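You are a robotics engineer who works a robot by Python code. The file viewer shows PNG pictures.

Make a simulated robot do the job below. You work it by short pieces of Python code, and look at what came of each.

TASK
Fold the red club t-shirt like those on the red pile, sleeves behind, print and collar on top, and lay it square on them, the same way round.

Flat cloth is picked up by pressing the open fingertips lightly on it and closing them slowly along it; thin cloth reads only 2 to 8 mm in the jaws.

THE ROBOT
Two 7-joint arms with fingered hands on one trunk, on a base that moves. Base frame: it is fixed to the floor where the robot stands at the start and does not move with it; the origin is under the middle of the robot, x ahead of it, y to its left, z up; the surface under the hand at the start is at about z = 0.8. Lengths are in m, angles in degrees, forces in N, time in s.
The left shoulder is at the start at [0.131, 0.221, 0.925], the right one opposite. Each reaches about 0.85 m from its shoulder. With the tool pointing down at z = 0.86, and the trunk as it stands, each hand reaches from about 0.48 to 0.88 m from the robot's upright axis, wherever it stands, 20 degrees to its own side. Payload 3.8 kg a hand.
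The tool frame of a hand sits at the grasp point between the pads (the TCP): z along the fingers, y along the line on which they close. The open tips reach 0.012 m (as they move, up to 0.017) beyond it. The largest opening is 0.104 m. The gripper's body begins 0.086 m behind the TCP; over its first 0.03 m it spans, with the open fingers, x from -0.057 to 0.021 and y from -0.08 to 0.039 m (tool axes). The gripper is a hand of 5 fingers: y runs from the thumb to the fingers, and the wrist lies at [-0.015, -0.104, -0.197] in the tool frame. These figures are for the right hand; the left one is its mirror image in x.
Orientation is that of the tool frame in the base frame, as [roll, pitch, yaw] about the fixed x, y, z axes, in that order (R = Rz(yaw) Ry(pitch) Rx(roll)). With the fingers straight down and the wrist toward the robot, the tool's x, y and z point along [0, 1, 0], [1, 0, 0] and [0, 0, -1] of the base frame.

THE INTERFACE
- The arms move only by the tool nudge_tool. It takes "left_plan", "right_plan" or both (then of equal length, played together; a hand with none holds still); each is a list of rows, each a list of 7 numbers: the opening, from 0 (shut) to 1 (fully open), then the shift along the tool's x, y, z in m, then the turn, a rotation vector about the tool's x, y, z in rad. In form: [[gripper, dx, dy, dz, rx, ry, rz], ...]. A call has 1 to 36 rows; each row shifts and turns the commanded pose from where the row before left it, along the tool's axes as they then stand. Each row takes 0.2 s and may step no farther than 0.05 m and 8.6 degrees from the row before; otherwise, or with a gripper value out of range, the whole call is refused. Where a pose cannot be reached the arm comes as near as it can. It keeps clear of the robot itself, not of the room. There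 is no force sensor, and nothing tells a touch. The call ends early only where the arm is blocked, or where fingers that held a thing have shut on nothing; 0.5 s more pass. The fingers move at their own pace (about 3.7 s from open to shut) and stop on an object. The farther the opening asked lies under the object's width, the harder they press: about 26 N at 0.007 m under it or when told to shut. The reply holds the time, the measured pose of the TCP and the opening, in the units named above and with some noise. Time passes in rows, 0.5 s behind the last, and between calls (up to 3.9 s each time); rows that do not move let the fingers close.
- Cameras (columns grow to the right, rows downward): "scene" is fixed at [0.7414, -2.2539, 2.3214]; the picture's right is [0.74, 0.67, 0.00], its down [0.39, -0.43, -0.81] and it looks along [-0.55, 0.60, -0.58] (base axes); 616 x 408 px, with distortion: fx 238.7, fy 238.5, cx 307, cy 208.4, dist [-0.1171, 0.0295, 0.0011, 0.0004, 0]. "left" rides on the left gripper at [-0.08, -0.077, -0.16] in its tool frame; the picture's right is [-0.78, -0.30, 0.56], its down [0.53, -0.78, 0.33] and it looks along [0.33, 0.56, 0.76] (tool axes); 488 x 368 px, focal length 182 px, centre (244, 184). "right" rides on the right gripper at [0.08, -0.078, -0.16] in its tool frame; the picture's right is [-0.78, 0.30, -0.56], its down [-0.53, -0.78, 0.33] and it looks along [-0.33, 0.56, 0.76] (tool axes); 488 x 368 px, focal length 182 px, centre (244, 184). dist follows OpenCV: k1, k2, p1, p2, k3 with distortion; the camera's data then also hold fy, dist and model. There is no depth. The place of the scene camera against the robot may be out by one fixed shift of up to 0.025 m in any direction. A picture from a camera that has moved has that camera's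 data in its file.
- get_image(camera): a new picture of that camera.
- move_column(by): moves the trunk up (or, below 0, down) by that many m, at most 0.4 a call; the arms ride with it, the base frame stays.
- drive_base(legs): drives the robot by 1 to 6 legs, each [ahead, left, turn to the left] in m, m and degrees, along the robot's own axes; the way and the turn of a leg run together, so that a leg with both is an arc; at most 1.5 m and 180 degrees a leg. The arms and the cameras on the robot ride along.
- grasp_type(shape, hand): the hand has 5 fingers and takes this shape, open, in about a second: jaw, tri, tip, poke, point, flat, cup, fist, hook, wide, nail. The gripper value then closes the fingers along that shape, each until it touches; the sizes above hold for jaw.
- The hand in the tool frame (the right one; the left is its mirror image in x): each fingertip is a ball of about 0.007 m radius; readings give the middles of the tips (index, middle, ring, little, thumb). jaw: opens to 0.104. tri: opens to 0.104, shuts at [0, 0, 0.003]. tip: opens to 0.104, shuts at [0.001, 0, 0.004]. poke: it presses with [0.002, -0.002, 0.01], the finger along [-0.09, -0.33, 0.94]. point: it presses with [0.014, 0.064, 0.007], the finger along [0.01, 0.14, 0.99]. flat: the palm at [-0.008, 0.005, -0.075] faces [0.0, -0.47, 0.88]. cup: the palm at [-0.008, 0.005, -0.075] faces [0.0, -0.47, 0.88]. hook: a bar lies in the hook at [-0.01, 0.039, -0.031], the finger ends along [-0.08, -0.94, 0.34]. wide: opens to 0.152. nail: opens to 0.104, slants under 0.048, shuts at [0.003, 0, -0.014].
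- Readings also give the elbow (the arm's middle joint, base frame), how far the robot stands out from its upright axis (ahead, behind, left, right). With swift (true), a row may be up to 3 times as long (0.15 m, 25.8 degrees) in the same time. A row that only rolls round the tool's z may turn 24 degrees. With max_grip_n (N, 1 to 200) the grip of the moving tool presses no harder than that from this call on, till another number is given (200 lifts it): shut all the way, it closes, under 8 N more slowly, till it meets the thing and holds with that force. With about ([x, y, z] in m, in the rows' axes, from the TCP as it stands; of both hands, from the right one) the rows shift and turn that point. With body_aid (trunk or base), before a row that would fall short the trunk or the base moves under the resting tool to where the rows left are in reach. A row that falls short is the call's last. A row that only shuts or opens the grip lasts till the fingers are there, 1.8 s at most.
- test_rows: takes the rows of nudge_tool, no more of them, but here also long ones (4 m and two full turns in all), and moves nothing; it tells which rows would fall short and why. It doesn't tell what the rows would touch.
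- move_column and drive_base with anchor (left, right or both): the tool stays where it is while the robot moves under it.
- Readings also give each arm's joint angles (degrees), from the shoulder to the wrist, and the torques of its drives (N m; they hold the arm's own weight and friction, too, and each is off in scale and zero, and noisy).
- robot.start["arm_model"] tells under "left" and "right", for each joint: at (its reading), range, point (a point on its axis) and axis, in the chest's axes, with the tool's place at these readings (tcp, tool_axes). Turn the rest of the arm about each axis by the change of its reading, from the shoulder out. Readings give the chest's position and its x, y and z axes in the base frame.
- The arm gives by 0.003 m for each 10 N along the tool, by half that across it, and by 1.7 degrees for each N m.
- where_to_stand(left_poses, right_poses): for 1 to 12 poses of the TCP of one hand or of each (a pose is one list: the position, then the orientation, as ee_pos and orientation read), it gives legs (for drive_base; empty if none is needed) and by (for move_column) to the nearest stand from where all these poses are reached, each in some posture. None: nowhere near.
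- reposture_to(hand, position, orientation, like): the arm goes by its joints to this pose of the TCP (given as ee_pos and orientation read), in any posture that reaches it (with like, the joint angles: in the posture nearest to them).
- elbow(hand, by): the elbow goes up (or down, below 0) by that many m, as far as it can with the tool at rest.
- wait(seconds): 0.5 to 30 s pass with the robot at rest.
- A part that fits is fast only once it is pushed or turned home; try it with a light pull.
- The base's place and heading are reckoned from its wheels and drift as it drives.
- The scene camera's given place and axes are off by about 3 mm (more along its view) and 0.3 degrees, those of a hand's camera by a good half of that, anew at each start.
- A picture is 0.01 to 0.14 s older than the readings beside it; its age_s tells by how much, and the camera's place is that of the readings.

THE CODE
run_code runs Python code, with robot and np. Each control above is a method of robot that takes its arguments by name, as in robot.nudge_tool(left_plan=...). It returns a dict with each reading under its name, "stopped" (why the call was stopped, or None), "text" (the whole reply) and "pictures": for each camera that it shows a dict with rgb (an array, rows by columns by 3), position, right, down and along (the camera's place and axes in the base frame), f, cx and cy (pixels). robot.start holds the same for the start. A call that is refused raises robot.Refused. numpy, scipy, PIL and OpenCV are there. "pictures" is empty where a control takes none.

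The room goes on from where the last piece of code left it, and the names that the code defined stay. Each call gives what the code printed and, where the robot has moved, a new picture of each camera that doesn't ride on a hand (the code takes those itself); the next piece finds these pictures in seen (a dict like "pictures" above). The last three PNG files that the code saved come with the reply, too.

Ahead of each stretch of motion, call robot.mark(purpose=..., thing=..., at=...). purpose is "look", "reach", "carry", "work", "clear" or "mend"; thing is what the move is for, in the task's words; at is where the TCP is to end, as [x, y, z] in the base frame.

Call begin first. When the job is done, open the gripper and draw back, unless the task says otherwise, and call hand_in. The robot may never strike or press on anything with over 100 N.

Request:
begin()

```text
The code runs in /workdir/runs/start0.
t: 0.0
left_ee_pos: [0.4564, 0.2217, 1.0397]
left_orientation: [-180.0, 0.2, 90.3]
left_gripper_width: 0.1038
left_shape: jaw
left_fingertips: [[-0.0061, 0.0583, 0.0029], [0.0114, 0.0589, 0.0042], [0.0285, 0.0605, 0.0001], [0.0429, 0.0569, -0.0192], [0.0004, -0.0586, 0.0019]]
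left_joint angles: [156.2, 63.7, -73.9, 115.3, 100.0, -106.7, 53.7]
left_joint torques: [8.97, -5.27, 5.5, -3.06, -0.62, 0.39, -0.02]
left_elbow: [0.244, 0.47, 1.032]
right_ee_pos: [0.4768, -0.2589, 1.1145]
right_orientation: [179.7, -0.1, 90.5]
right_gripper_width: 0.1038
right_shape: jaw
right_fingertips: [[0.006, 0.0585, 0.0024], [-0.0113, 0.0588, 0.0041], [-0.028, 0.0588, -0.0002], [-0.0427, 0.0567, -0.0192], [0.0001, -0.0587, 0.0021]]
right_joint angles: [26.4, 129.3, 47.0, 96.3, 121.1, -89.3, 32.8]
right_joint torques: [6.45, 6.85, 4.99, -5.16, -0.43, 0.77, 0.06]
right_elbow: [0.149, -0.4329, 1.1269]
trunk travel left (down, up): [-0.041, 0.415]
robot x, y, heading: [-0.0012, 0.0013, 0.2]
stands out: [0.56, 0.32, 0.54, 0.51]
chest position: [0.0956, -0.0001, 0.9416]
chest axes: [[0.9017, 0.0, -0.4324], [0.0, 1.0, 0.0], [0.4324, 0.0, 0.9017]]
at 0 s; pictures: scene
```

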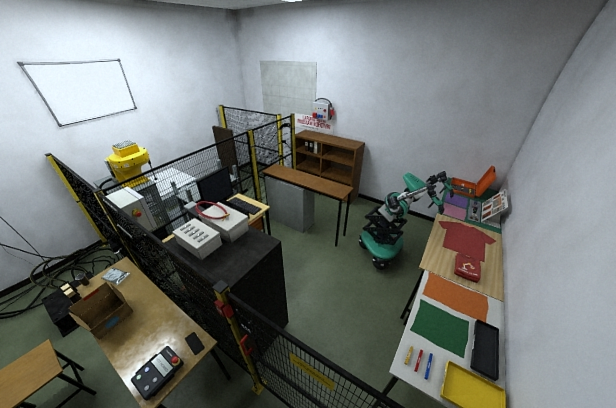

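```python
from PIL import Image
import cv2, json
print(robot.start.keys())
print(robot.start['arm_model'])
P={}
for c in ['scene','left','right']:
    r=robot.get_image(camera=c)
    p=r['pictures'][c]; P[c]=p
    print(c,{k:v for k,v in p.items() if k!='rgb'})
im=Image.fromarray(P['scene']['rgb']).crop((380,150,540,330)).resize((960,1080),Image.LANCZOS); im.save('sc.png')
for c in ['left','right']:
    Image.fromarray(P[c]['rgb']).resize((976,736),Image.LANCZOS).save(c+'.png')
```

```text
dict_keys(['stopped', 'text', 't', 'left_ee_pos', 'left_orientation', 'left_gripper_width', 'left_shape', 'left_fingertips', 'left_joint angles', 'left_joint torques', 'left_elbow', 'right_ee_pos', 'right_orientation', 'right_gripper_width', 'right_shape', 'right_fingertips', 'right_joint angles', 'right_joint torques', 'right_elbow', 'trunk travel left (down, up)', 'robot x, y, heading', 'stands out', 'chest position', 'chest axes', 'pictures', 'arm_model'])
{'left': {'at': [156.21, 63.72, -73.89, 115.35, 100.04, -106.73, 53.74], 'range': [[-66.0, 170.0], [-23.0, 147.0], [-147.0, 147.0], [2.0, 144.0], [-164.0, 164.0], [-115.0, 115.0], [-172.0, 172.0]], 'point': [[0.0396, 0.1521, 0.0001], [0.0396, 0.2211, 0.0001], [0.0552, 0.2996, 0.0356], [0.0945, 0.4703, 0.1451], [0.1012, 0.4083, 0.2345], [0.103, 0.2369, 0.3773], [0.1518, 0.237, 0.352]], 'axis': [[0.0, -1.0, 0.0], [-0.9152, 0.0, 0.4031], [-0.1785, -0.8966, -0.4052], [0.9795, -0.1229, -0.1595], [-0.0078, 0.7683, -0.64], [-0.3688, -0.5972, -0.7123], [-0.8879, -0.0005, 0.4601]], 'slides': [False, False, False, False, False, False, False], 'tcp': [0.2825, 0.2218, 0.2446], 'tool_axes': [[-0.0037, 1.0, -0.0061], [0.9018, 0.006, 0.4322], [0.4322, -0.0039, -0.9018]]}, 'right': {'at': [26.37, 129.34, 46.98, 96.35, 121.07, -89.28, 32.82], 'range':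 [[-66.0, 170.0], [-23.0, 147.0], [-147.0, 147.0], [2.0, 144.0], [-164.0, 164.0], [-115.0, 115.0], [-172.0, 172.0]], 'point': [[0.0396, -0.1521, 0.0001], [0.0396, -0.2211, 0.0001], [0.0149, -0.2889, 0.0499], [-0.032, -0.4332, 0.1899], [0.0016, -0.3972, 0.2871], [0.0884, -0.2754, 0.4526], [0.1373, -0.275, 0.4276]], 'axis': [[0.0, -1.0, 0.0], [-0.8958, 0.0, -0.4445], [-0.2818, -0.7734, 0.5678], [-0.8895, 0.4325, 0.1477], [0.3888, 0.5461, 0.742], [0.2533, -0.8377, 0.4838], [0.8907, 0.0067, -0.4546]], 'slides': [False, False, False, False, False, False, False], 'tcp': [0.2685, -0.259, 0.321], 'tool_axes': [[-0.0082, 1.0, -0.0013], [0.8991, 0.008, 0.4378], [0.4378, 0.0024, -0.8991]]}}
scene {'position': array([ 0.7414, -2.2539,  2.3214]), 'right': array([0.7389, 0.6738, 0.    ]), 'down': array([ 0.3938, -0.4319, -0.8114]), 'along': array([-0.5467,  0.5995, -0.5845]), 'f': 238.7, 'cx': 307.0, 'cy': 208.4, 'fy': 238.5, 'dist': array([-0.1171,  0.0295,  0.0011,  0.0004,  0.    ]), 'model': 'radial', 'age_s': 0.019}
left {'position': array([0.3799, 0.1413, 1.2003]), 'right': array([-0.293 , -0.7796, -0.5537]), 'down': array([-0.7801,  0.5297, -0.333 ]), 'along': array([ 0.5529,  0.3343, -0.7632]), 'f': 182.3, 'cx': 244.0, 'cy': 184.0, 'age_s': 0.029}
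right {'position': array([ 0.3974, -0.1798,  1.2752]), 'right': array([ 0.2989, -0.7756,  0.5559]), 'down': array([-0.7713, -0.5394, -0.3378]), 'along': array([ 0.5618, -0.3279, -0.7595]), 'f': 182.3, 'cx': 244.0, 'cy': 184.0, 'age_s': 0.028}
at 0 s; pictures: sc.png, left.png, right.png
```

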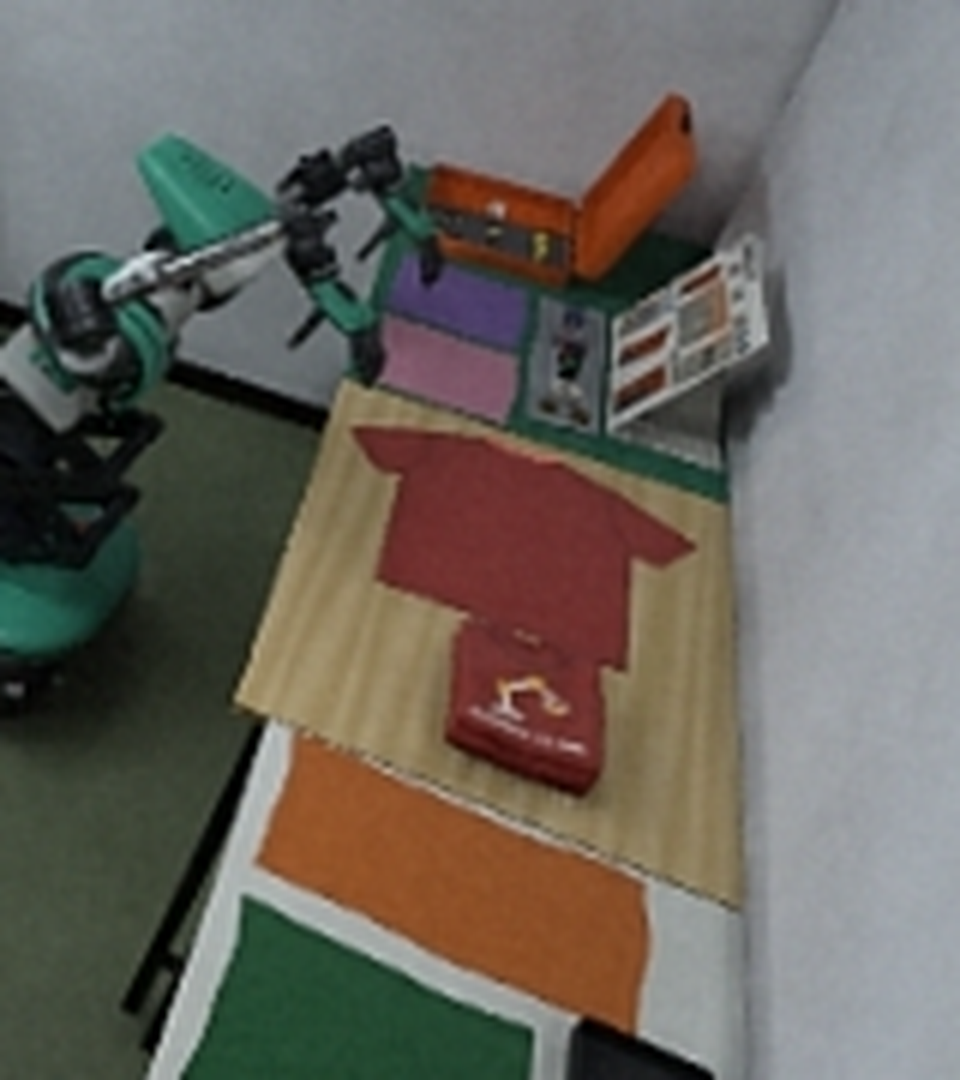

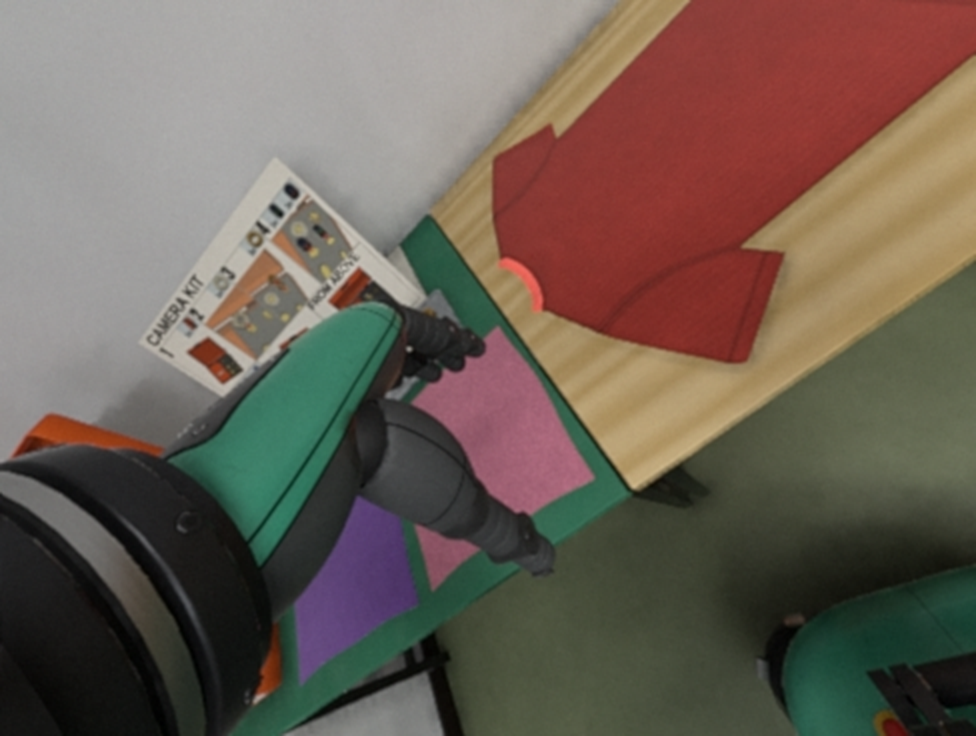

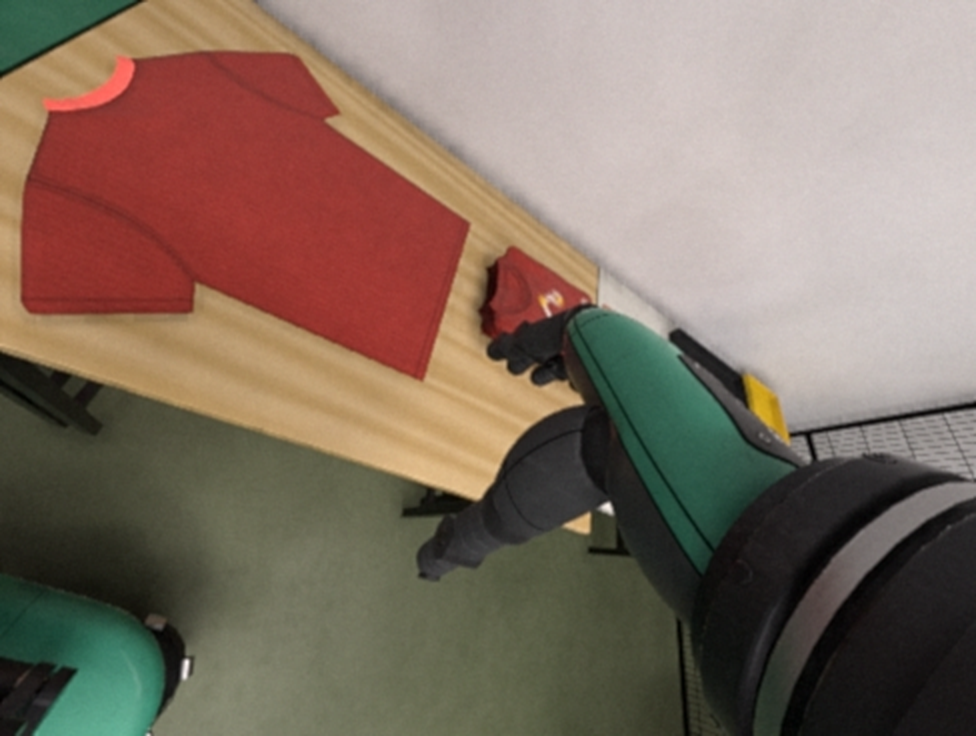

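```python
from scipy.spatial.transform import Rotation as Rot
from PIL import ImageDraw
def proj(p,X):
    X=np.asarray(X,float); d=X-p['position']
    x=d@p['right']; y=d@p['down']; z=d@p['along']
    z=np.where(z<1e-3,np.nan,z)
    x=x/z;y=y/z
    if 'dist' in p and p['dist'] is not None:
        k1,k2,p1,p2,k3=p['dist']; r2=x*x+y*y; k=1+k1*r2+k2*r2**2+k3*r2**3
        x,y=x*k+2*p1*x*y+p2*(r2+2*x*x), y*k+p1*(r2+2*y*y)+2*p2*x*y
    return np.stack([p['cx']+p['f']*x,p['cy']+p.get('fy',p['f'])*y],-1)
def ray(p,uv):
    u,v=uv
    x=(u-p['cx'])/p['f'];y=(v-p['cy'])/p.get('fy',p['f'])
    if 'dist' in p and p['dist'] is not None:
        q=cv2.undistortPoints(np.array([[[u,v]]],float),np.array([[p['f'],0,p['cx']],[0,p['fy'],p['cy']],[0,0,1]]),np.array(p['dist']))[0,0]; x,y=q
    d=p['along']+x*p['right']+y*p['down']
    return d/np.linalg.norm(d)
def onz(p,uv,z):
    d=ray(p,uv); return p['position']+d*(z-p['position'][2])/d[2]
def tri(obs):
    A=np.zeros((3,3));b=np.zeros(3)
    for p,uv in obs:
        d=ray(p,uv);M=np.eye(3)-np.outer(d,d);A+=M;b+=M@p['position']
    X=np.linalg.solve(A,b)
    return X,[np.round(proj(p,X)-np.array(uv),1) for p,uv in obs]
def ortho(p,z,xr=(0.35,1.25),yr=(-1.0,0.3),s=800,grid=True,name=None):
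    # up=+x, left=+y
    H=int((xr[1]-xr[0])*s);W=int((yr[1]-yr[0])*s)
    xs=xr[1]-(np.arange(H)+.5)/s; ys=yr[1]-(np.arange(W)+.5)/s
    X,Y=np.meshgrid(xs,ys,indexing='ij')
    uv=proj(p,np.stack([X,Y,np.full_like(X,z)],-1)); uv=np.nan_to_num(uv,nan=-100).astype(np.float32)
    im=cv2.remap(np.ascontiguousarray(p['rgb']),uv[...,0],uv[...,1],cv2.INTER_CUBIC)
    I=Image.fromarray(im)
    if grid:
        d=ImageDraw.Draw(I,'RGBA')
        for x in np.arange(np.ceil(xr[0]*10)/10,xr[1],0.1):
            r=(xr[1]-x)*s; d.line([(0,r),(W,r)],fill=(255,255,255,90)); d.text((2,r+1),'%.1f'%x,fill=(255,255,0,255))
        for y in np.arange(np.ceil(yr[0]*10)/10,yr[1],0.1):
            c=(yr[1]-y)*s; d.line([(c,0),(c,H)],fill=(255,255,255,90)); d.text((c+2,2),'%.1f'%y,fill=(255,255,0,255))
    if name: I.save(name)
    return I
L,R,S=P['left'],P['right'],P['scene']
# near sleeve tip, far sleeve tip, etc
for n,l,r in [('near tip',(747/2,362/2),(25/2,311/2)),('near cuff low',(783/2,252/2),(192/2,311/2)),('near armpit',(742/2,247/2),(196/2,282/2)),('far tip',(493/2,157/2),(297/2,54/2)),('far cuff low',(551/2,124/2),(339/2,114/2)),('collar near',(541/2,311/2),(44/2,103/2)),('collar far',(501/2,259/2),(122/2,57/2))]:
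    print(n,tri([(L,l),(R,r)]))
ortho(L,0.8,name='a.png');ortho(R,0.8,name='b.png');ortho(S,0.8,name='c.png')
```

```text
near tip (array([0.4987236 , 0.06407062, 0.81148645]), [array([0.8, 0.8]), array([ 0.7, -0.9])])
near cuff low (array([ 0.57715562, -0.02350506,  0.80852492]), [array([1. , 0.8]), array([ 0.5, -1. ])])
near armpit (array([ 0.60865874, -0.00437612,  0.80695384]), [array([0.5, 0.4]), array([ 0.3, -0.5])])
far tip (array([1.05216909, 0.15259778, 0.81094121]), [array([0.2, 0.1]), array([ 0. , -0.3])])
far cuff low (array([1.00329416, 0.04650881, 0.81129821]), [array([0.4, 0.3]), array([ 0.1, -0.5])])
collar near (array([0.68888264, 0.20883878, 0.81531622]), [array([-0.3, -0.3]), array([-0.2,  0.5])])
collar far (array([0.80413581, 0.22207013, 0.82341194]), [array([0.6, 0.5]), array([ 0.1, -1.1])])
at 0 s; pictures: a.png, b.png, c.png
```

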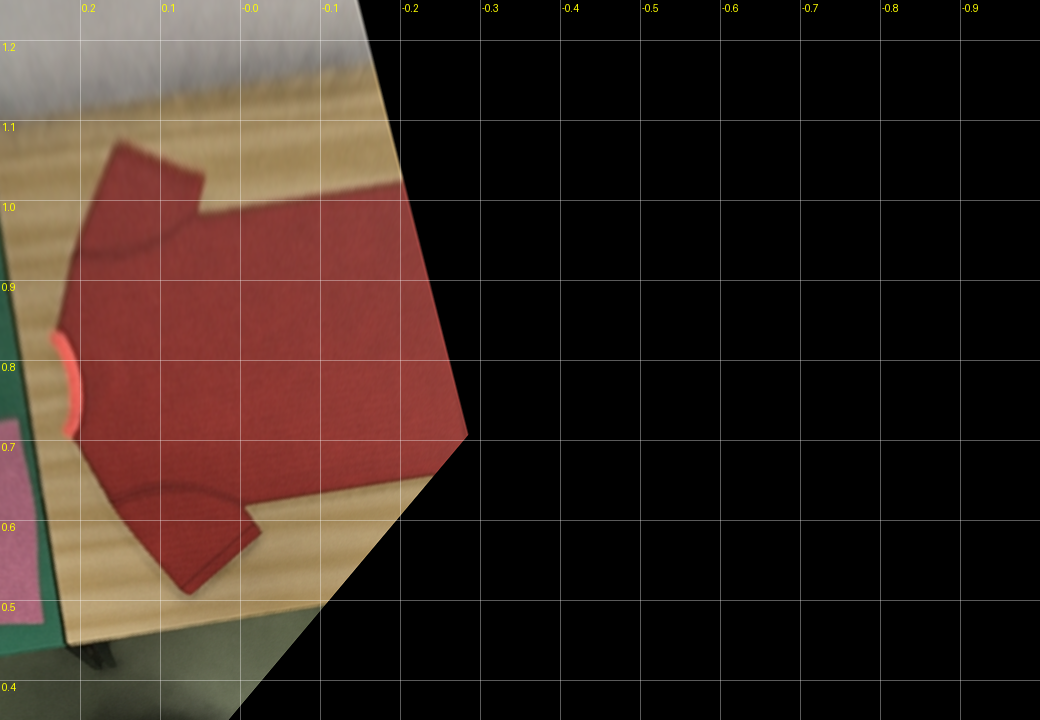

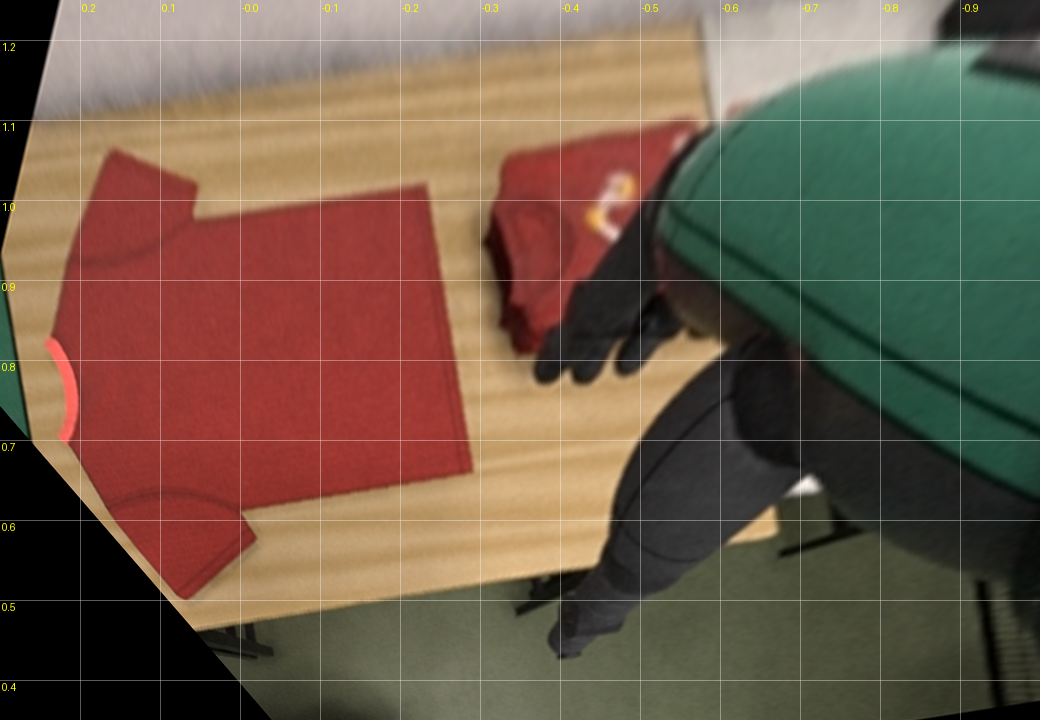

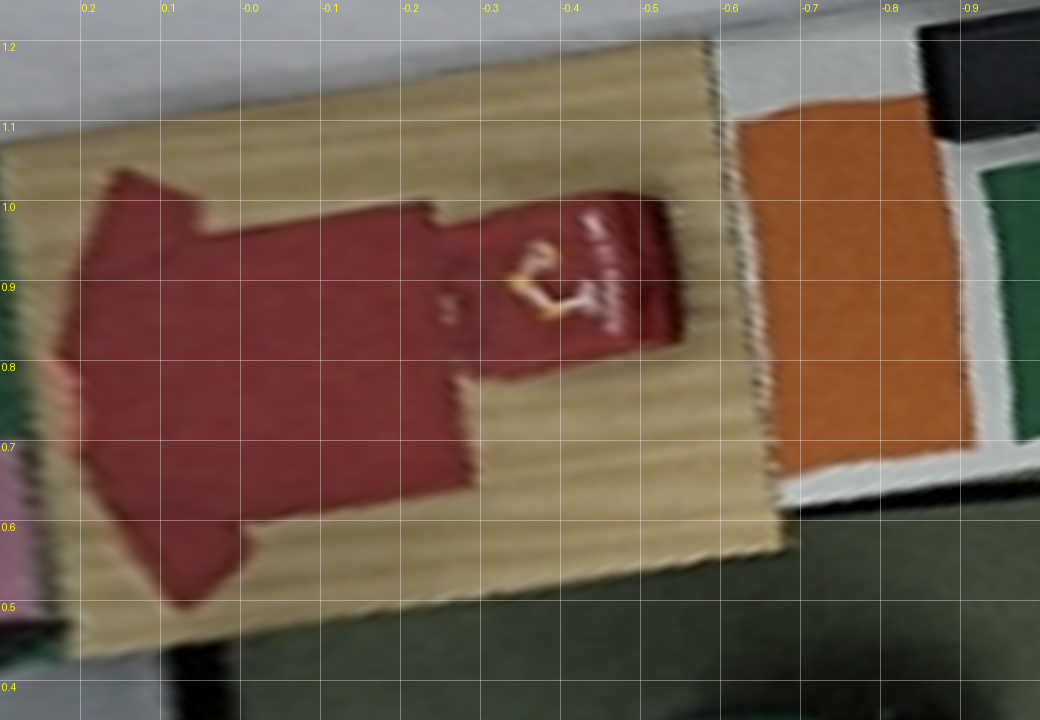

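```python
def grab(c,n=6):
    ims=[]
    for i in range(n):
        p=robot.get_image(camera=c)['pictures'][c]; ims.append(p['rgb'].astype(float))
    p=dict(p); p['rgb']=np.clip(np.mean(ims,0),0,255).astype(np.uint8); return p
S=grab('scene',10);L=grab('left');R=grab('right')
S0,L0,R0=S,L,R
def crop(p,box,k,name,gam=1.0,step=10):
    x0,y0,x1,y1=box
    a=p['rgb'][y0:y1,x0:x1].astype(float)/255
    a=(a**gam*255).astype(np.uint8)
    I=Image.fromarray(a).resize(((x1-x0)*k,(y1-y0)*k),Image.BICUBIC)
    d=ImageDraw.Draw(I,'RGBA')
    for x in range((x0+step-1)//step*step,x1,step):
        c=(x-x0+.5)*k; d.line([(c,0),(c,8)],fill=(255,255,0,255)); d.text((c+2,8),str(x),fill=(255,255,0,255))
    for y in range((y0+step-1)//step*step,y1,step):
        c=(y-y0+.5)*k; d.line([(0,c),(8,c)],fill=(255,255,0,255)); d.text((10,c-5),str(y),fill=(255,255,0,255))
    I.save(name); return I
crop(S,(340,160,520,330),6,'a.png',0.7)
crop(S,(440,240,500,295),16,'b.png',0.7)
crop(R,(225,105,315,185),12,'c.png',0.7)
```

```text
at 0 s; pictures: a.png, b.png, c.png
```

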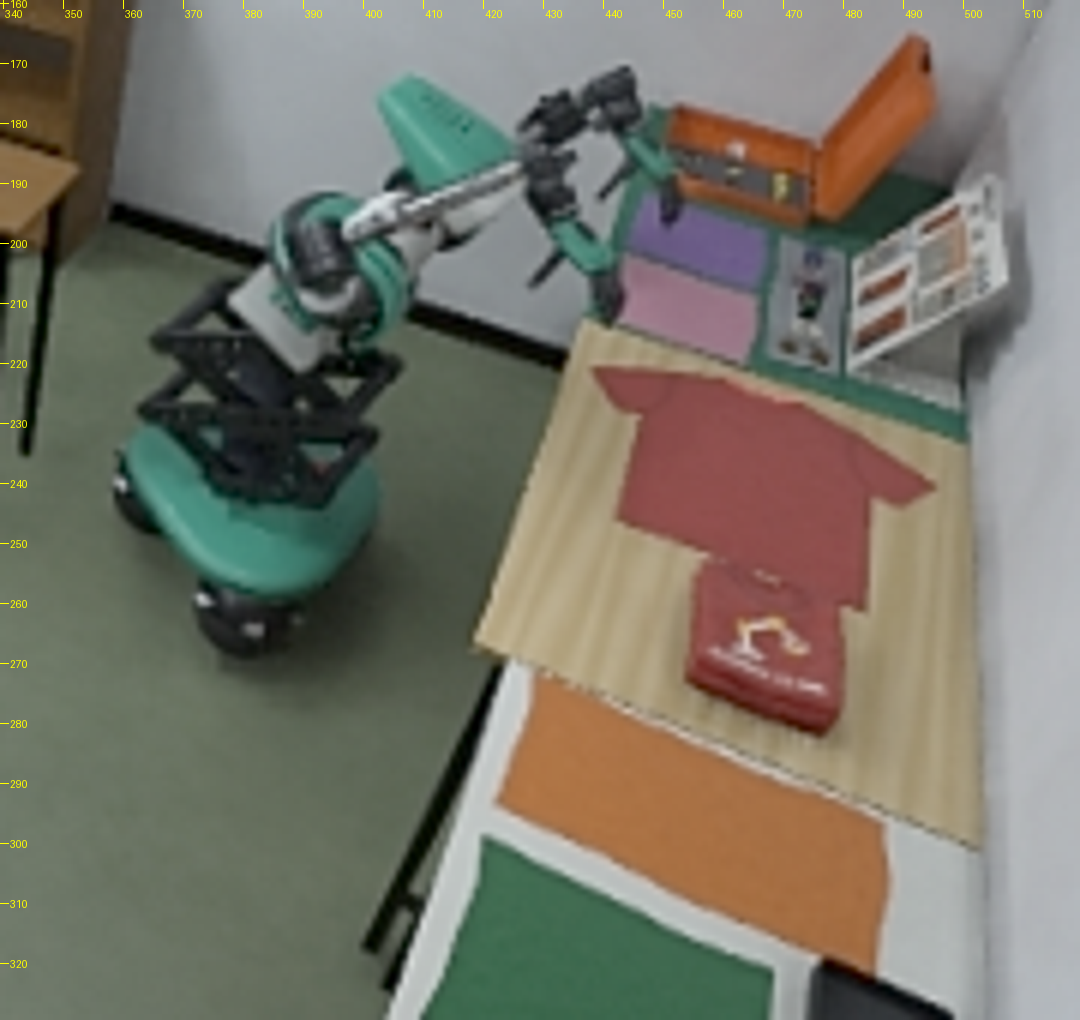

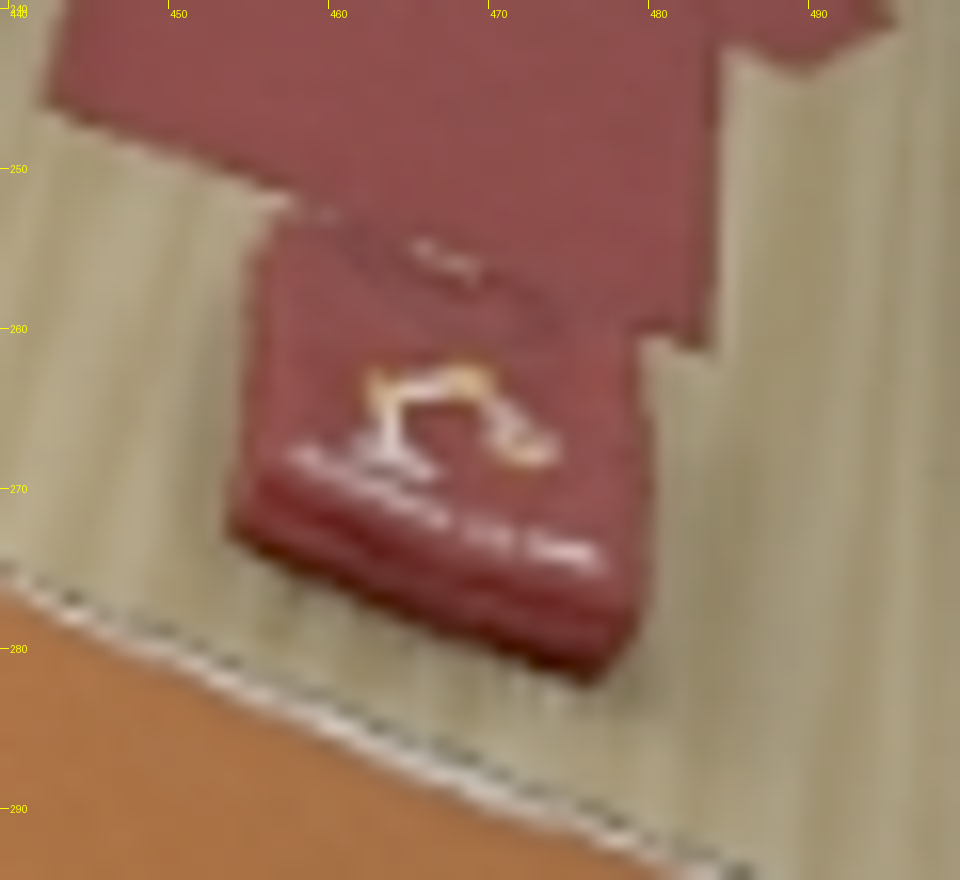

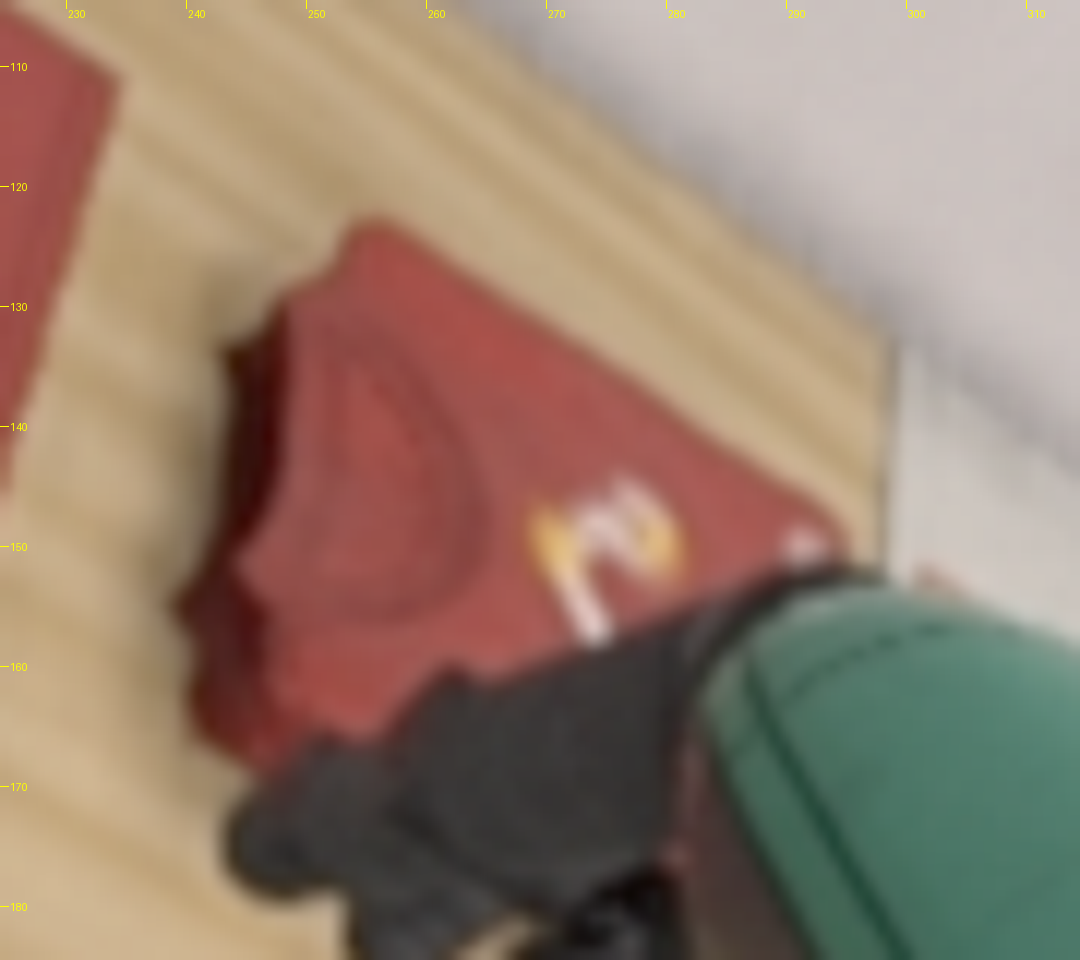

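```python
TH=np.radians(8.65)
U=np.array([np.cos(TH),np.sin(TH),0]);V=np.array([-np.sin(TH),np.cos(TH),0]);Z=np.array([0,0,1.])
def W(u,v,z): return u*U+v*V+z*Z
def T(X): X=np.asarray(X); return np.array([X@U,X@V,X[2]])
def orthoT(p,z,ur=(0.42,1.15),vr=(-0.8,0.2),s=1100,grid=0.05,name=None,gam=1.0,pts=(),raw=False):
    H=int((ur[1]-ur[0])*s);Wd=int((vr[1]-vr[0])*s)
    us=ur[1]-(np.arange(H)+.5)/s; vs=vr[1]-(np.arange(Wd)+.5)/s
    A,B=np.meshgrid(us,vs,indexing='ij')
    uv=proj(p,A[...,None]*U+B[...,None]*V+z*Z); uv=np.nan_to_num(uv,nan=-100).astype(np.float32)
    im=cv2.remap(np.ascontiguousarray(p['rgb']),uv[...,0],uv[...,1],cv2.INTER_CUBIC)
    if raw: return im
    im=((im/255.)**gam*255).astype(np.uint8)
    I=Image.fromarray(im); d=ImageDraw.Draw(I,'RGBA')
    if grid:
        for x in np.arange(np.ceil(ur[0]/grid)*grid,ur[1],grid):
            r=(ur[1]-x)*s; d.line([(0,r),(Wd,r)],fill=(255,255,255,60)); d.text((2,r+1),'%.2f'%x,fill=(255,255,0,255))
        for y in np.arange(np.ceil(vr[0]/grid)*grid,vr[1],grid):
            c=(vr[1]-y)*s; d.line([(c,0),(c,H)],fill=(255,255,255,60)); d.text((c+2,2),'%.2f'%y,fill=(255,255,0,255))
    for q in pts:
        c=(vr[1]-q[1])*s;r=(ur[1]-q[0])*s; d.ellipse([c-3,r-3,c+3,r+3],outline=(0,255,255,255))
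    if name: I.save(name)
    return I
from scipy.optimize import minimize
def red(im):
    im=im.astype(float); return np.clip(((im[...,0]-im[...,1])/(im.sum(-1)+1)-0.08)/0.12,0,1)
def cmp(a,b,z,ur,vr):
    A=orthoT(a,z,ur,vr,400,raw=True);B=orthoT(b,z,ur,vr,400,raw=True)
    m=(A.sum(-1)>30)&(B.sum(-1)>30)
    m=cv2.erode(m.astype(np.uint8),np.ones((7,7)))>0
    return (((red(A)-red(B))**2)[m]).mean()
for z in np.arange(0.79,0.83,0.004): print(round(z,3),round(cmp(L,R,z,(0.48,1.1),(-0.3,0.12)),5))
def sh(p,d):
    q=dict(p);q['position']=p['position']+np.array(d);return q
res=minimize(lambda d:cmp(sh(S,[d[0],d[1],0]),R,0.808,(0.48,1.1),(-0.3,0.12))+cmp(sh(S,[d[0],d[1],0]),L,0.808,(0.48,1.1),(-0.3,0.12)),[0.01,0.01],method='Nelder-Mead',options=dict(initial_simplex=[[0,0],[0.02,0],[0,0.02]],xatol=1e-4))
print(res.x,res.fun); SD=np.array([res.x[0],res.x[1],0]); Sc=sh(S,SD)
for n,s_,r_ in [('elbow',(467.8,263.3),(270,150.5)),('grip',(472.3,267.5),(279,149))]:
    X,e=tri([(Sc,s_),(R,r_)]);print(n,T(X),e)
orthoT(R,0.808,name='a.png');orthoT(Sc,0.808,name='b.png',gam=0.8);orthoT(L,0.808,name='c.png')
```

```text
0.79 0.04746
0.794 0.03874
0.798 0.03042
0.802 0.02251
0.806 0.01571
0.81 0.01165
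0.814 0.01333
0.818 0.01889
0.822 0.02479
0.826 0.03107
[0.01482243 0.01297719] 0.015420474789535767
elbow [ 0.82859367 -0.54108032  0.85577382] [array([ 0.3, -0.1]), array([-0.1,  0.6])]
grip [ 0.86251319 -0.57948503  0.86030898] [array([-0.1,  0. ]), array([ 0. , -0.2])]
at 0 s; pictures: a.png, b.png, c.png
```

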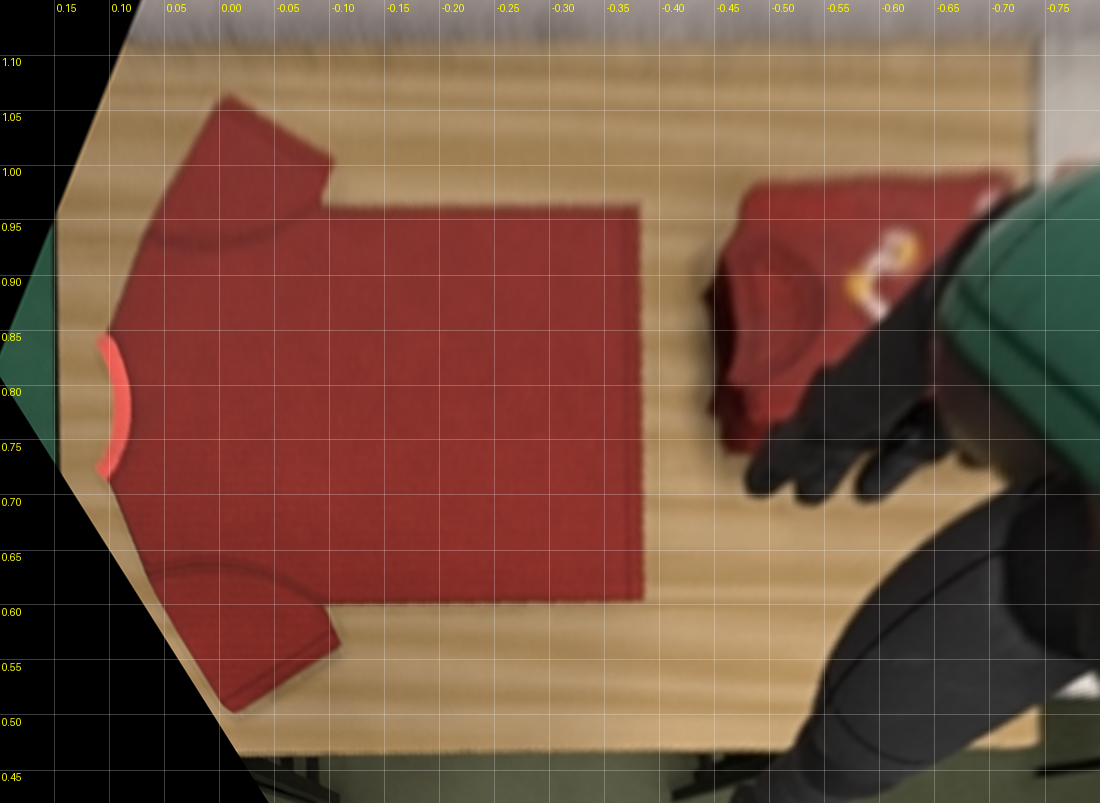

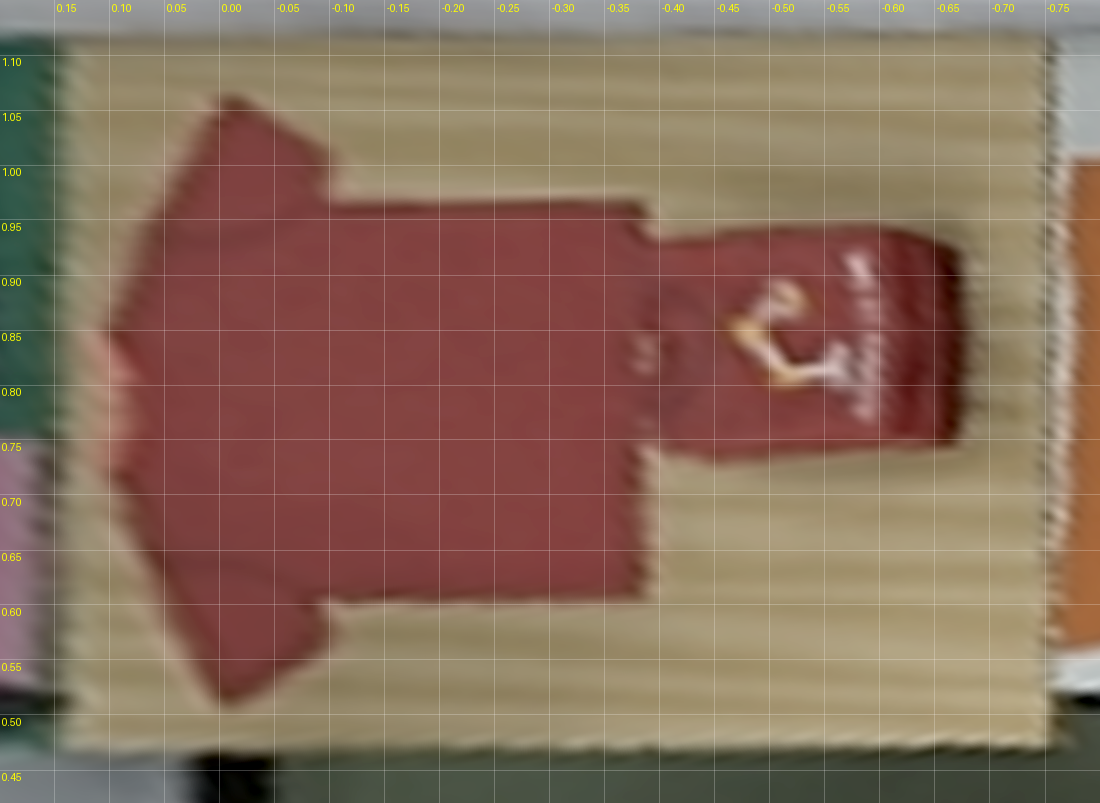

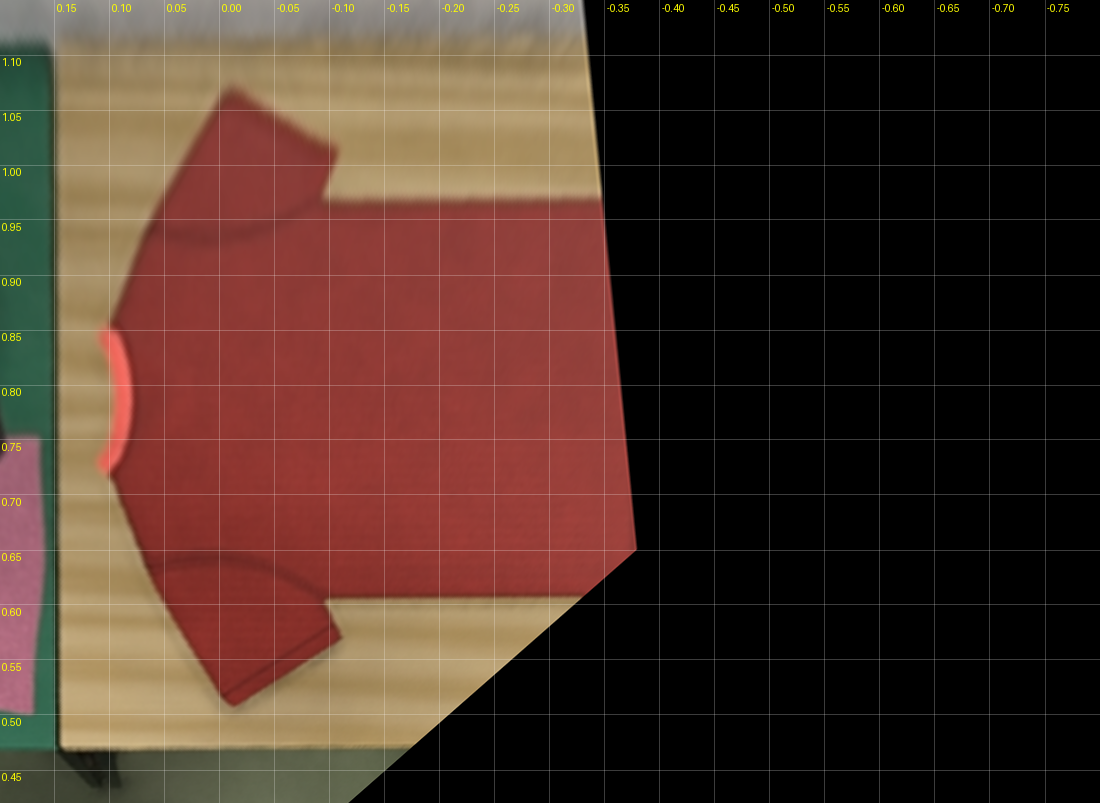

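```python
AM=robot.start['arm_model']
def fk(h,q,chest,allp=False):
    m=AM[h]; Rm=np.eye(3); t=np.zeros(3); pts=[];axs=[]
    for i in range(7):
        a=np.array(m['axis'][i]);a/=np.linalg.norm(a);p=np.array(m['point'][i])
        pts.append(Rm@p+t);axs.append(Rm@a)
        Ri=Rot.from_rotvec(a*np.radians(q[i]-m['at'][i])).as_matrix()
        t=t+Rm@(p-Ri@p); Rm=Rm@Ri
    cp,cR=chest
    X=cp+cR@(Rm@np.array(m['tcp'])+t); RR=cR@Rm@np.array(m['tool_axes']).T
    if allp: return X,RR,np.array([cp+cR@p for p in pts]),np.array([cR@a for a in axs])
    return X,RR
def chest_of(r): return np.array(r['chest position']),np.array(r['chest axes']).T
C0=chest_of(robot.start)
def chest_at(u,v,hd,dz=0,C=C0):
    Rz=Rot.from_euler('z',np.degrees(TH)+hd,degrees=True).as_matrix()
    return W(u,v,dz)+Rz@C[0],Rz@C[1]
R_DEF=np.array([[0,1,0],[1,0,0],[0,0,-1.]]).T
def ori(yaw,tilt=0,side=0):
    # yaw: direction of tool y (thumb->fingers) from table u, ccw; tilt>0: tool z tips toward tool +y; side: about tool y
    return Rot.from_euler('z',np.degrees(TH)+yaw,degrees=True).as_matrix()@R_DEF@Rot.from_euler('x',-tilt,degrees=True).as_matrix()@Rot.from_euler('y',side,degrees=True).as_matrix()
def ik(h,X,RR,chest,q0,n=80):
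    rg=np.array(AM[h]['range']);q=np.array(q0,float);mid=rg.mean(1);hw=(rg[:,1]-rg[:,0])/2
    for it in range(n):
        x,r,pts,axs=fk(h,q,chest,True)
        e=np.r_[X-x,0.25*Rot.from_matrix(RR@r.T).as_rotvec()]
        J=np.vstack([np.cross(axs,x-pts).T,0.25*axs.T])
        Ji=J.T@np.linalg.inv(J@J.T+1e-4*np.eye(6))
        g=-((q-mid)/hw)**7*0.08*(it<n-15)
        dq=Ji@e+(np.eye(7)-Ji@J)@g
        dq*=min(1,0.25/np.abs(dq).max())
        q=np.clip(q+np.degrees(dq),rg[:,0],rg[:,1])
    x,r=fk(h,q,chest)
    return q,np.linalg.norm(X-x)+0.25*np.linalg.norm(Rot.from_matrix(RR@r.T).as_rotvec()),np.min(np.minimum(q-rg[:,0],rg[:,1]-q))
Q0={h:robot.start[h+'_joint angles'] for h in('left','right')}
for h in Q0:
    X,RR,pts,_=fk(h,Q0[h],C0,True);print(h,X.round(3),'\n',pts.round(3))
print('tilt check',ori(-8.65,30)[:,2])
for n,p,uv,z in [('Lwheel',L,(381,335),0.1),('Lshell',L,(392,340),0.3),('Rwheel',R,(95,333),0.1),('Rshell',R,(82,340),0.3),('footL',L,(355,246),0.0),('footL2',R,(50,214),0),('footR',R,(202,257),0),('foot white',R,(295,276),0)]:
    X=onz(p,uv,z);print(n,X.round(3),T(X).round(3))
for n,uv in [('sc front low',(402.5,232)),('sc front up',(406,220)),('sc front r',(393,243)),('sc front r up',(397,231))]:
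    d=ray(Sc,uv)
    print(n,[ (Sc['position']+d*(y-Sc['position'][1])/d[1]).round(3) for y in(-0.1,0,0.1)])
orthoT(R,0.857,(0.65,1.0),(-0.75,-0.35),1600,name='a.png',gam=0.8);orthoT(Sc,0.857,(0.65,1.0),(-0.75,-0.35),1600,name='b.png',gam=0.8)
crop(R,(0,160,330,368),3,'c.png',0.5,20)
```

```text
left [0.456 0.222 1.04 ] 
 [[0.131 0.152 0.925]
 [0.131 0.221 0.925]
 [0.161 0.299 0.95 ]
 [0.244 0.47  1.032]
 [0.288 0.408 1.109]
 [0.352 0.237 1.237]
 [0.385 0.237 1.193]]
right [ 0.476 -0.259  1.115] 
 [[ 0.131 -0.152  0.925]
 [ 0.131 -0.221  0.925]
 [ 0.131 -0.289  0.98 ]
 [ 0.149 -0.433  1.127]
 [ 0.221 -0.398  1.2  ]
 [ 0.371 -0.276  1.312]
 [ 0.404 -0.275  1.268]]
tilt check [ 0.5        0.        -0.8660254]
Lwheel [0.143 0.283 0.1  ] [0.184 0.258 0.1  ]
Lshell [0.168 0.234 0.3  ] [0.201 0.206 0.3  ]
Rwheel [ 0.151 -0.286  0.1  ] [ 0.106 -0.306  0.1  ]
Rshell [ 0.167 -0.243  0.3  ] [ 0.129 -0.266  0.3  ]
footL [0.488 0.181 0.   ] [0.51  0.105 0.   ]
footL2 [0.503 0.191 0.   ] [0.526 0.113 0.   ]
footR [ 0.627 -0.635  0.   ] [ 0.524 -0.722  0.   ]
foot white [ 0.819 -1.525  0.   ] [ 0.581 -1.631  0.   ]
sc front low [array([ 0.226, -0.1  ,  0.605]), array([0.201, 0.   , 0.524]), array([0.177, 0.1  , 0.444])]
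sc front up [array([ 0.224, -0.1  ,  0.772]), array([0.199, 0.   , 0.7  ]), array([0.174, 0.1  , 0.628])]
sc front r [array([ 0.16 , -0.1  ,  0.396]), array([0.132, 0.   , 0.306]), array([0.105, 0.1  , 0.216])]
sc front r up [array([ 0.165, -0.1  ,  0.584]), array([0.137, 0.   , 0.503]), array([0.11 , 0.1  , 0.421])]
at 0 s; pictures: a.png, b.png, c.png
```

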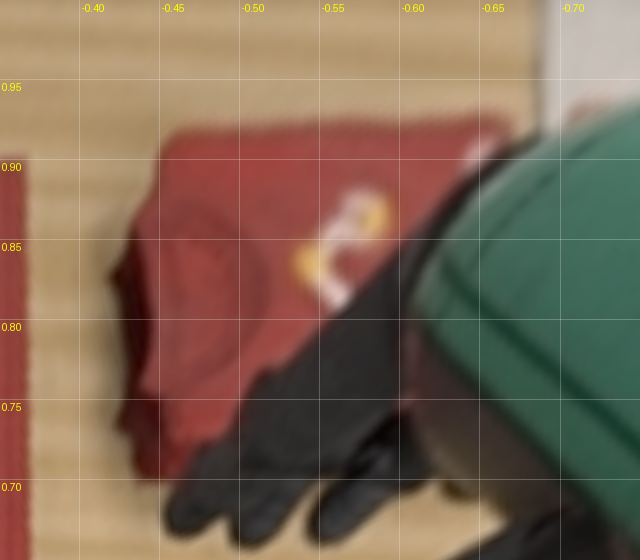

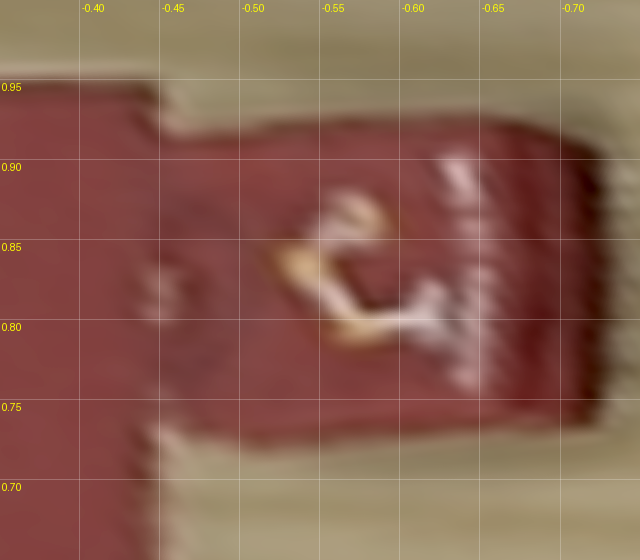

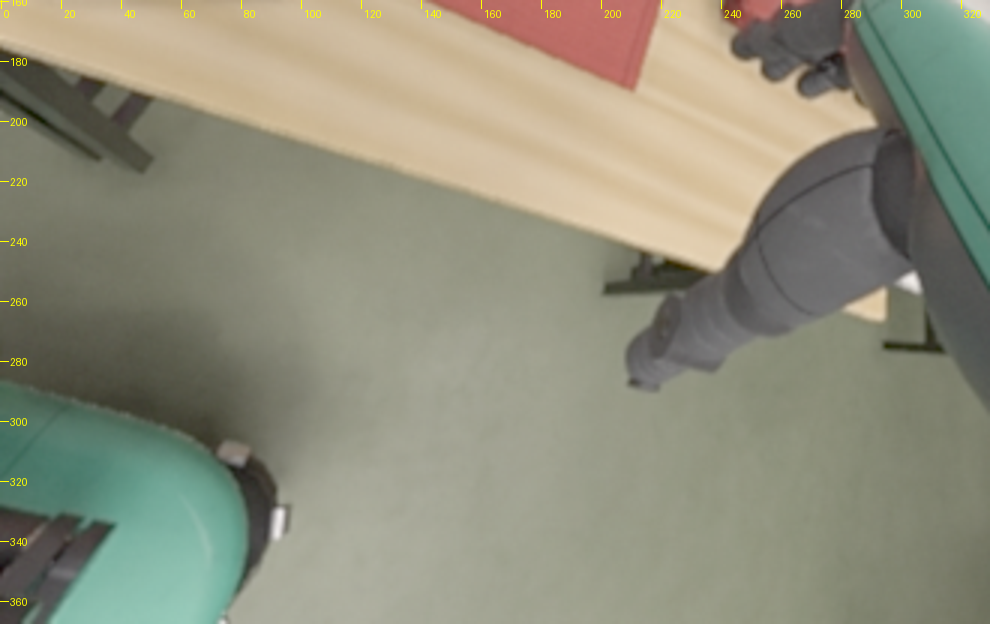

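```python
def eul(RR): return Rot.from_matrix(RR).as_euler('xyz',degrees=True).tolist()
def chk(stand,poses,C=C0):
    ch=chest_at(*stand,C=C); out=[]
    for h,u,v,z,yaw,*tl in poses:
        q,e,m=ik(h,W(u,v,z),ori(yaw,*tl),ch,Q0[h]); out.append('%s(%4.0f,%3.0f)'%(h[0],e*1000,m))
    return ' '.join(out)
near=[('left',0.55,-0.05,0.82,-58),('left',0.69,-0.05,0.95,-58),('left',0.825,-0.05,0.83,-58),('right',0.616,-0.33,0.82,90),('right',0.76,-0.33,0.83,90)]
far=[('left',1.02,-0.05,0.82,0),('left',1.02,-0.05,0.82,-45),('left',1.02,-0.05,0.82,-90),('left',0.745,-0.05,0.83,-45),('right',0.95,-0.33,0.82,90),('right',0.95,-0.33,0.82,60),('right',0.815,-0.33,0.83,90)]
for dz in(0,0.1,0.2):
  for u0 in(0.05,0.1,0.15,0.2,0.24):
    print(dz,u0,chk((u0,-0.19,0,dz),near),'|',chk((u0,-0.19,0,dz),far))
def wts(poses):
    d={'left':[],'right':[]}
    for h,u,v,z,yaw,*tl in poses: d[h].append(W(u,v,z).tolist()+eul(ori(yaw,*tl)))
    r=robot.where_to_stand(**{k+'_poses':v for k,v in d.items() if v}); return r['text']
print(wts(near));print(wts(far));print(wts(near+far))
```

```text
0 0.05 l(   0, 19) l(   0, 32) l(   0, 32) r(   0, 20) r( 108,  0) | l( 132,  7) l( 168,  8) l( 249, 22) l(   0, 48) r( 453,  3) r( 457,  0) r( 305,  0)
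0 0.1 l(   0,  9) l(   0, 32) l(   0, 42) r(   0, 27) r(   0,  4) | l(  76,  8) l( 115, 14) l( 193,  0) l(   0, 48) r( 340,  1) r( 392,  0) r( 125,  0)
0 0.15 l(  12,  0) l(   0, 32) l(   0, 45) r(   0, 24) r(   0, 13) | l(  25, 19) l(  62, 14) l( 141,  3) l(   0, 36) r( 400,  0) r( 259,  0) r(   0,  3)
0 0.2 l( 119,  0) l(   0, 30) l(   0, 46) r(   0, 13) r(   0, 20) | l(   0, 41) l(  11, 16) l(  91, 16) l(   0, 25) r( 194,  0) r(  65,  0) r(   0, 12)
0 0.24 l( 207,  0) l(   0, 22) l(   0, 39) r(   0,  5) r(   0, 26) | l(   0, 45) l(   0, 45) l(  50, 14) l(   0, 16) r( 103,  0) r(   0,  4) r(   0, 18)
0.1 0.05 l(   0, 16) l(   0, 43) l(   0, 39) r(   0, 20) r(  81,  0) | l( 133, 14) l( 166, 16) l( 239,  0) l(   0, 58) r( 525,  0) r( 370,  0) r( 293,  0)
0.1 0.1 l(   0,  5) l(   0, 41) l(   0, 53) r(   0, 26) r(   0,  5) | l(  75, 15) l( 114, 19) l( 187,  4) l(   0, 46) r( 464,  0) r( 296,  0) r(  99,  0)
0.1 0.15 l(  59,  0) l(   0, 29) l(   0, 56) r(   0, 21) r(   0, 13) | l(  19, 19) l(  60, 22) l( 135, 14) l(   0, 33) r( 381,  0) r( 179,  0) r(   0,  4)
0.1 0.2 l( 202,  0) l(   0, 19) l(   0, 46) r(   0, 10) r(   0, 21) | l(   0, 43) l(   3,  9) l(  85, 17) l(   0, 21) r( 243,  0) r(  46,  0) r(   0, 13)
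0.1 0.24 l( 412,  0) l(   0, 11) l(   0, 35) r(   0,  2) r(   0, 26) | l(   0, 52) l(   0, 49) l(  43,  5) l(   0, 13) r(  82,  0) r(   0,  5) r(   0, 19)
0.2 0.05 l(   0, 20) l(   0, 50) l(   0, 33) r(   0, 14) r( 119,  0) | l( 154, 21) l( 182, 23) l( 248,  5) l(   0, 58) r( 497,  0) r( 522,  0) r( 207,  0)
0.2 0.1 l(   0, 10) l(   0, 37) l(   0, 58) r(   0, 20) r(   0,  2) | l(  96,  0) l( 125,  0) l( 195, 14) l(   0, 48) r( 390,  0) r( 438,  0) r( 135,  0)
0.2 0.15 l(   0,  0) l(   0, 25) l(   0, 61) r(   0, 25) r(   0, 10) | l(  32,  0) l(  70,  3) l( 145, 18) l(   0, 36) r( 406,  0) r( 284,  0) r(   0,  1)
0.2 0.2 l( 125,  0) l(   0, 14) l(   0, 49) r(   0, 14) r(   0, 15) | l(   0, 40) l(  15,  1) l(  94,  0) l(   0, 24) r( 202,  0) r(  90,  0) r(   0,  9)
0.2 0.24 l( 254,  0) l(   0,  6) l(   0, 38) r(   0,  7) r(   0, 20) | l(   0, 50) l(   0, 43) l(  52,  2) l(   0, 16) r( 127,  0) r(   0,  2) r(   0, 14)
legs: [[0.3, -0.375, 0.0]]
by: 0.0
legs: None
by: None
legs: None
by: None
at 0 s; pictures: scene
```

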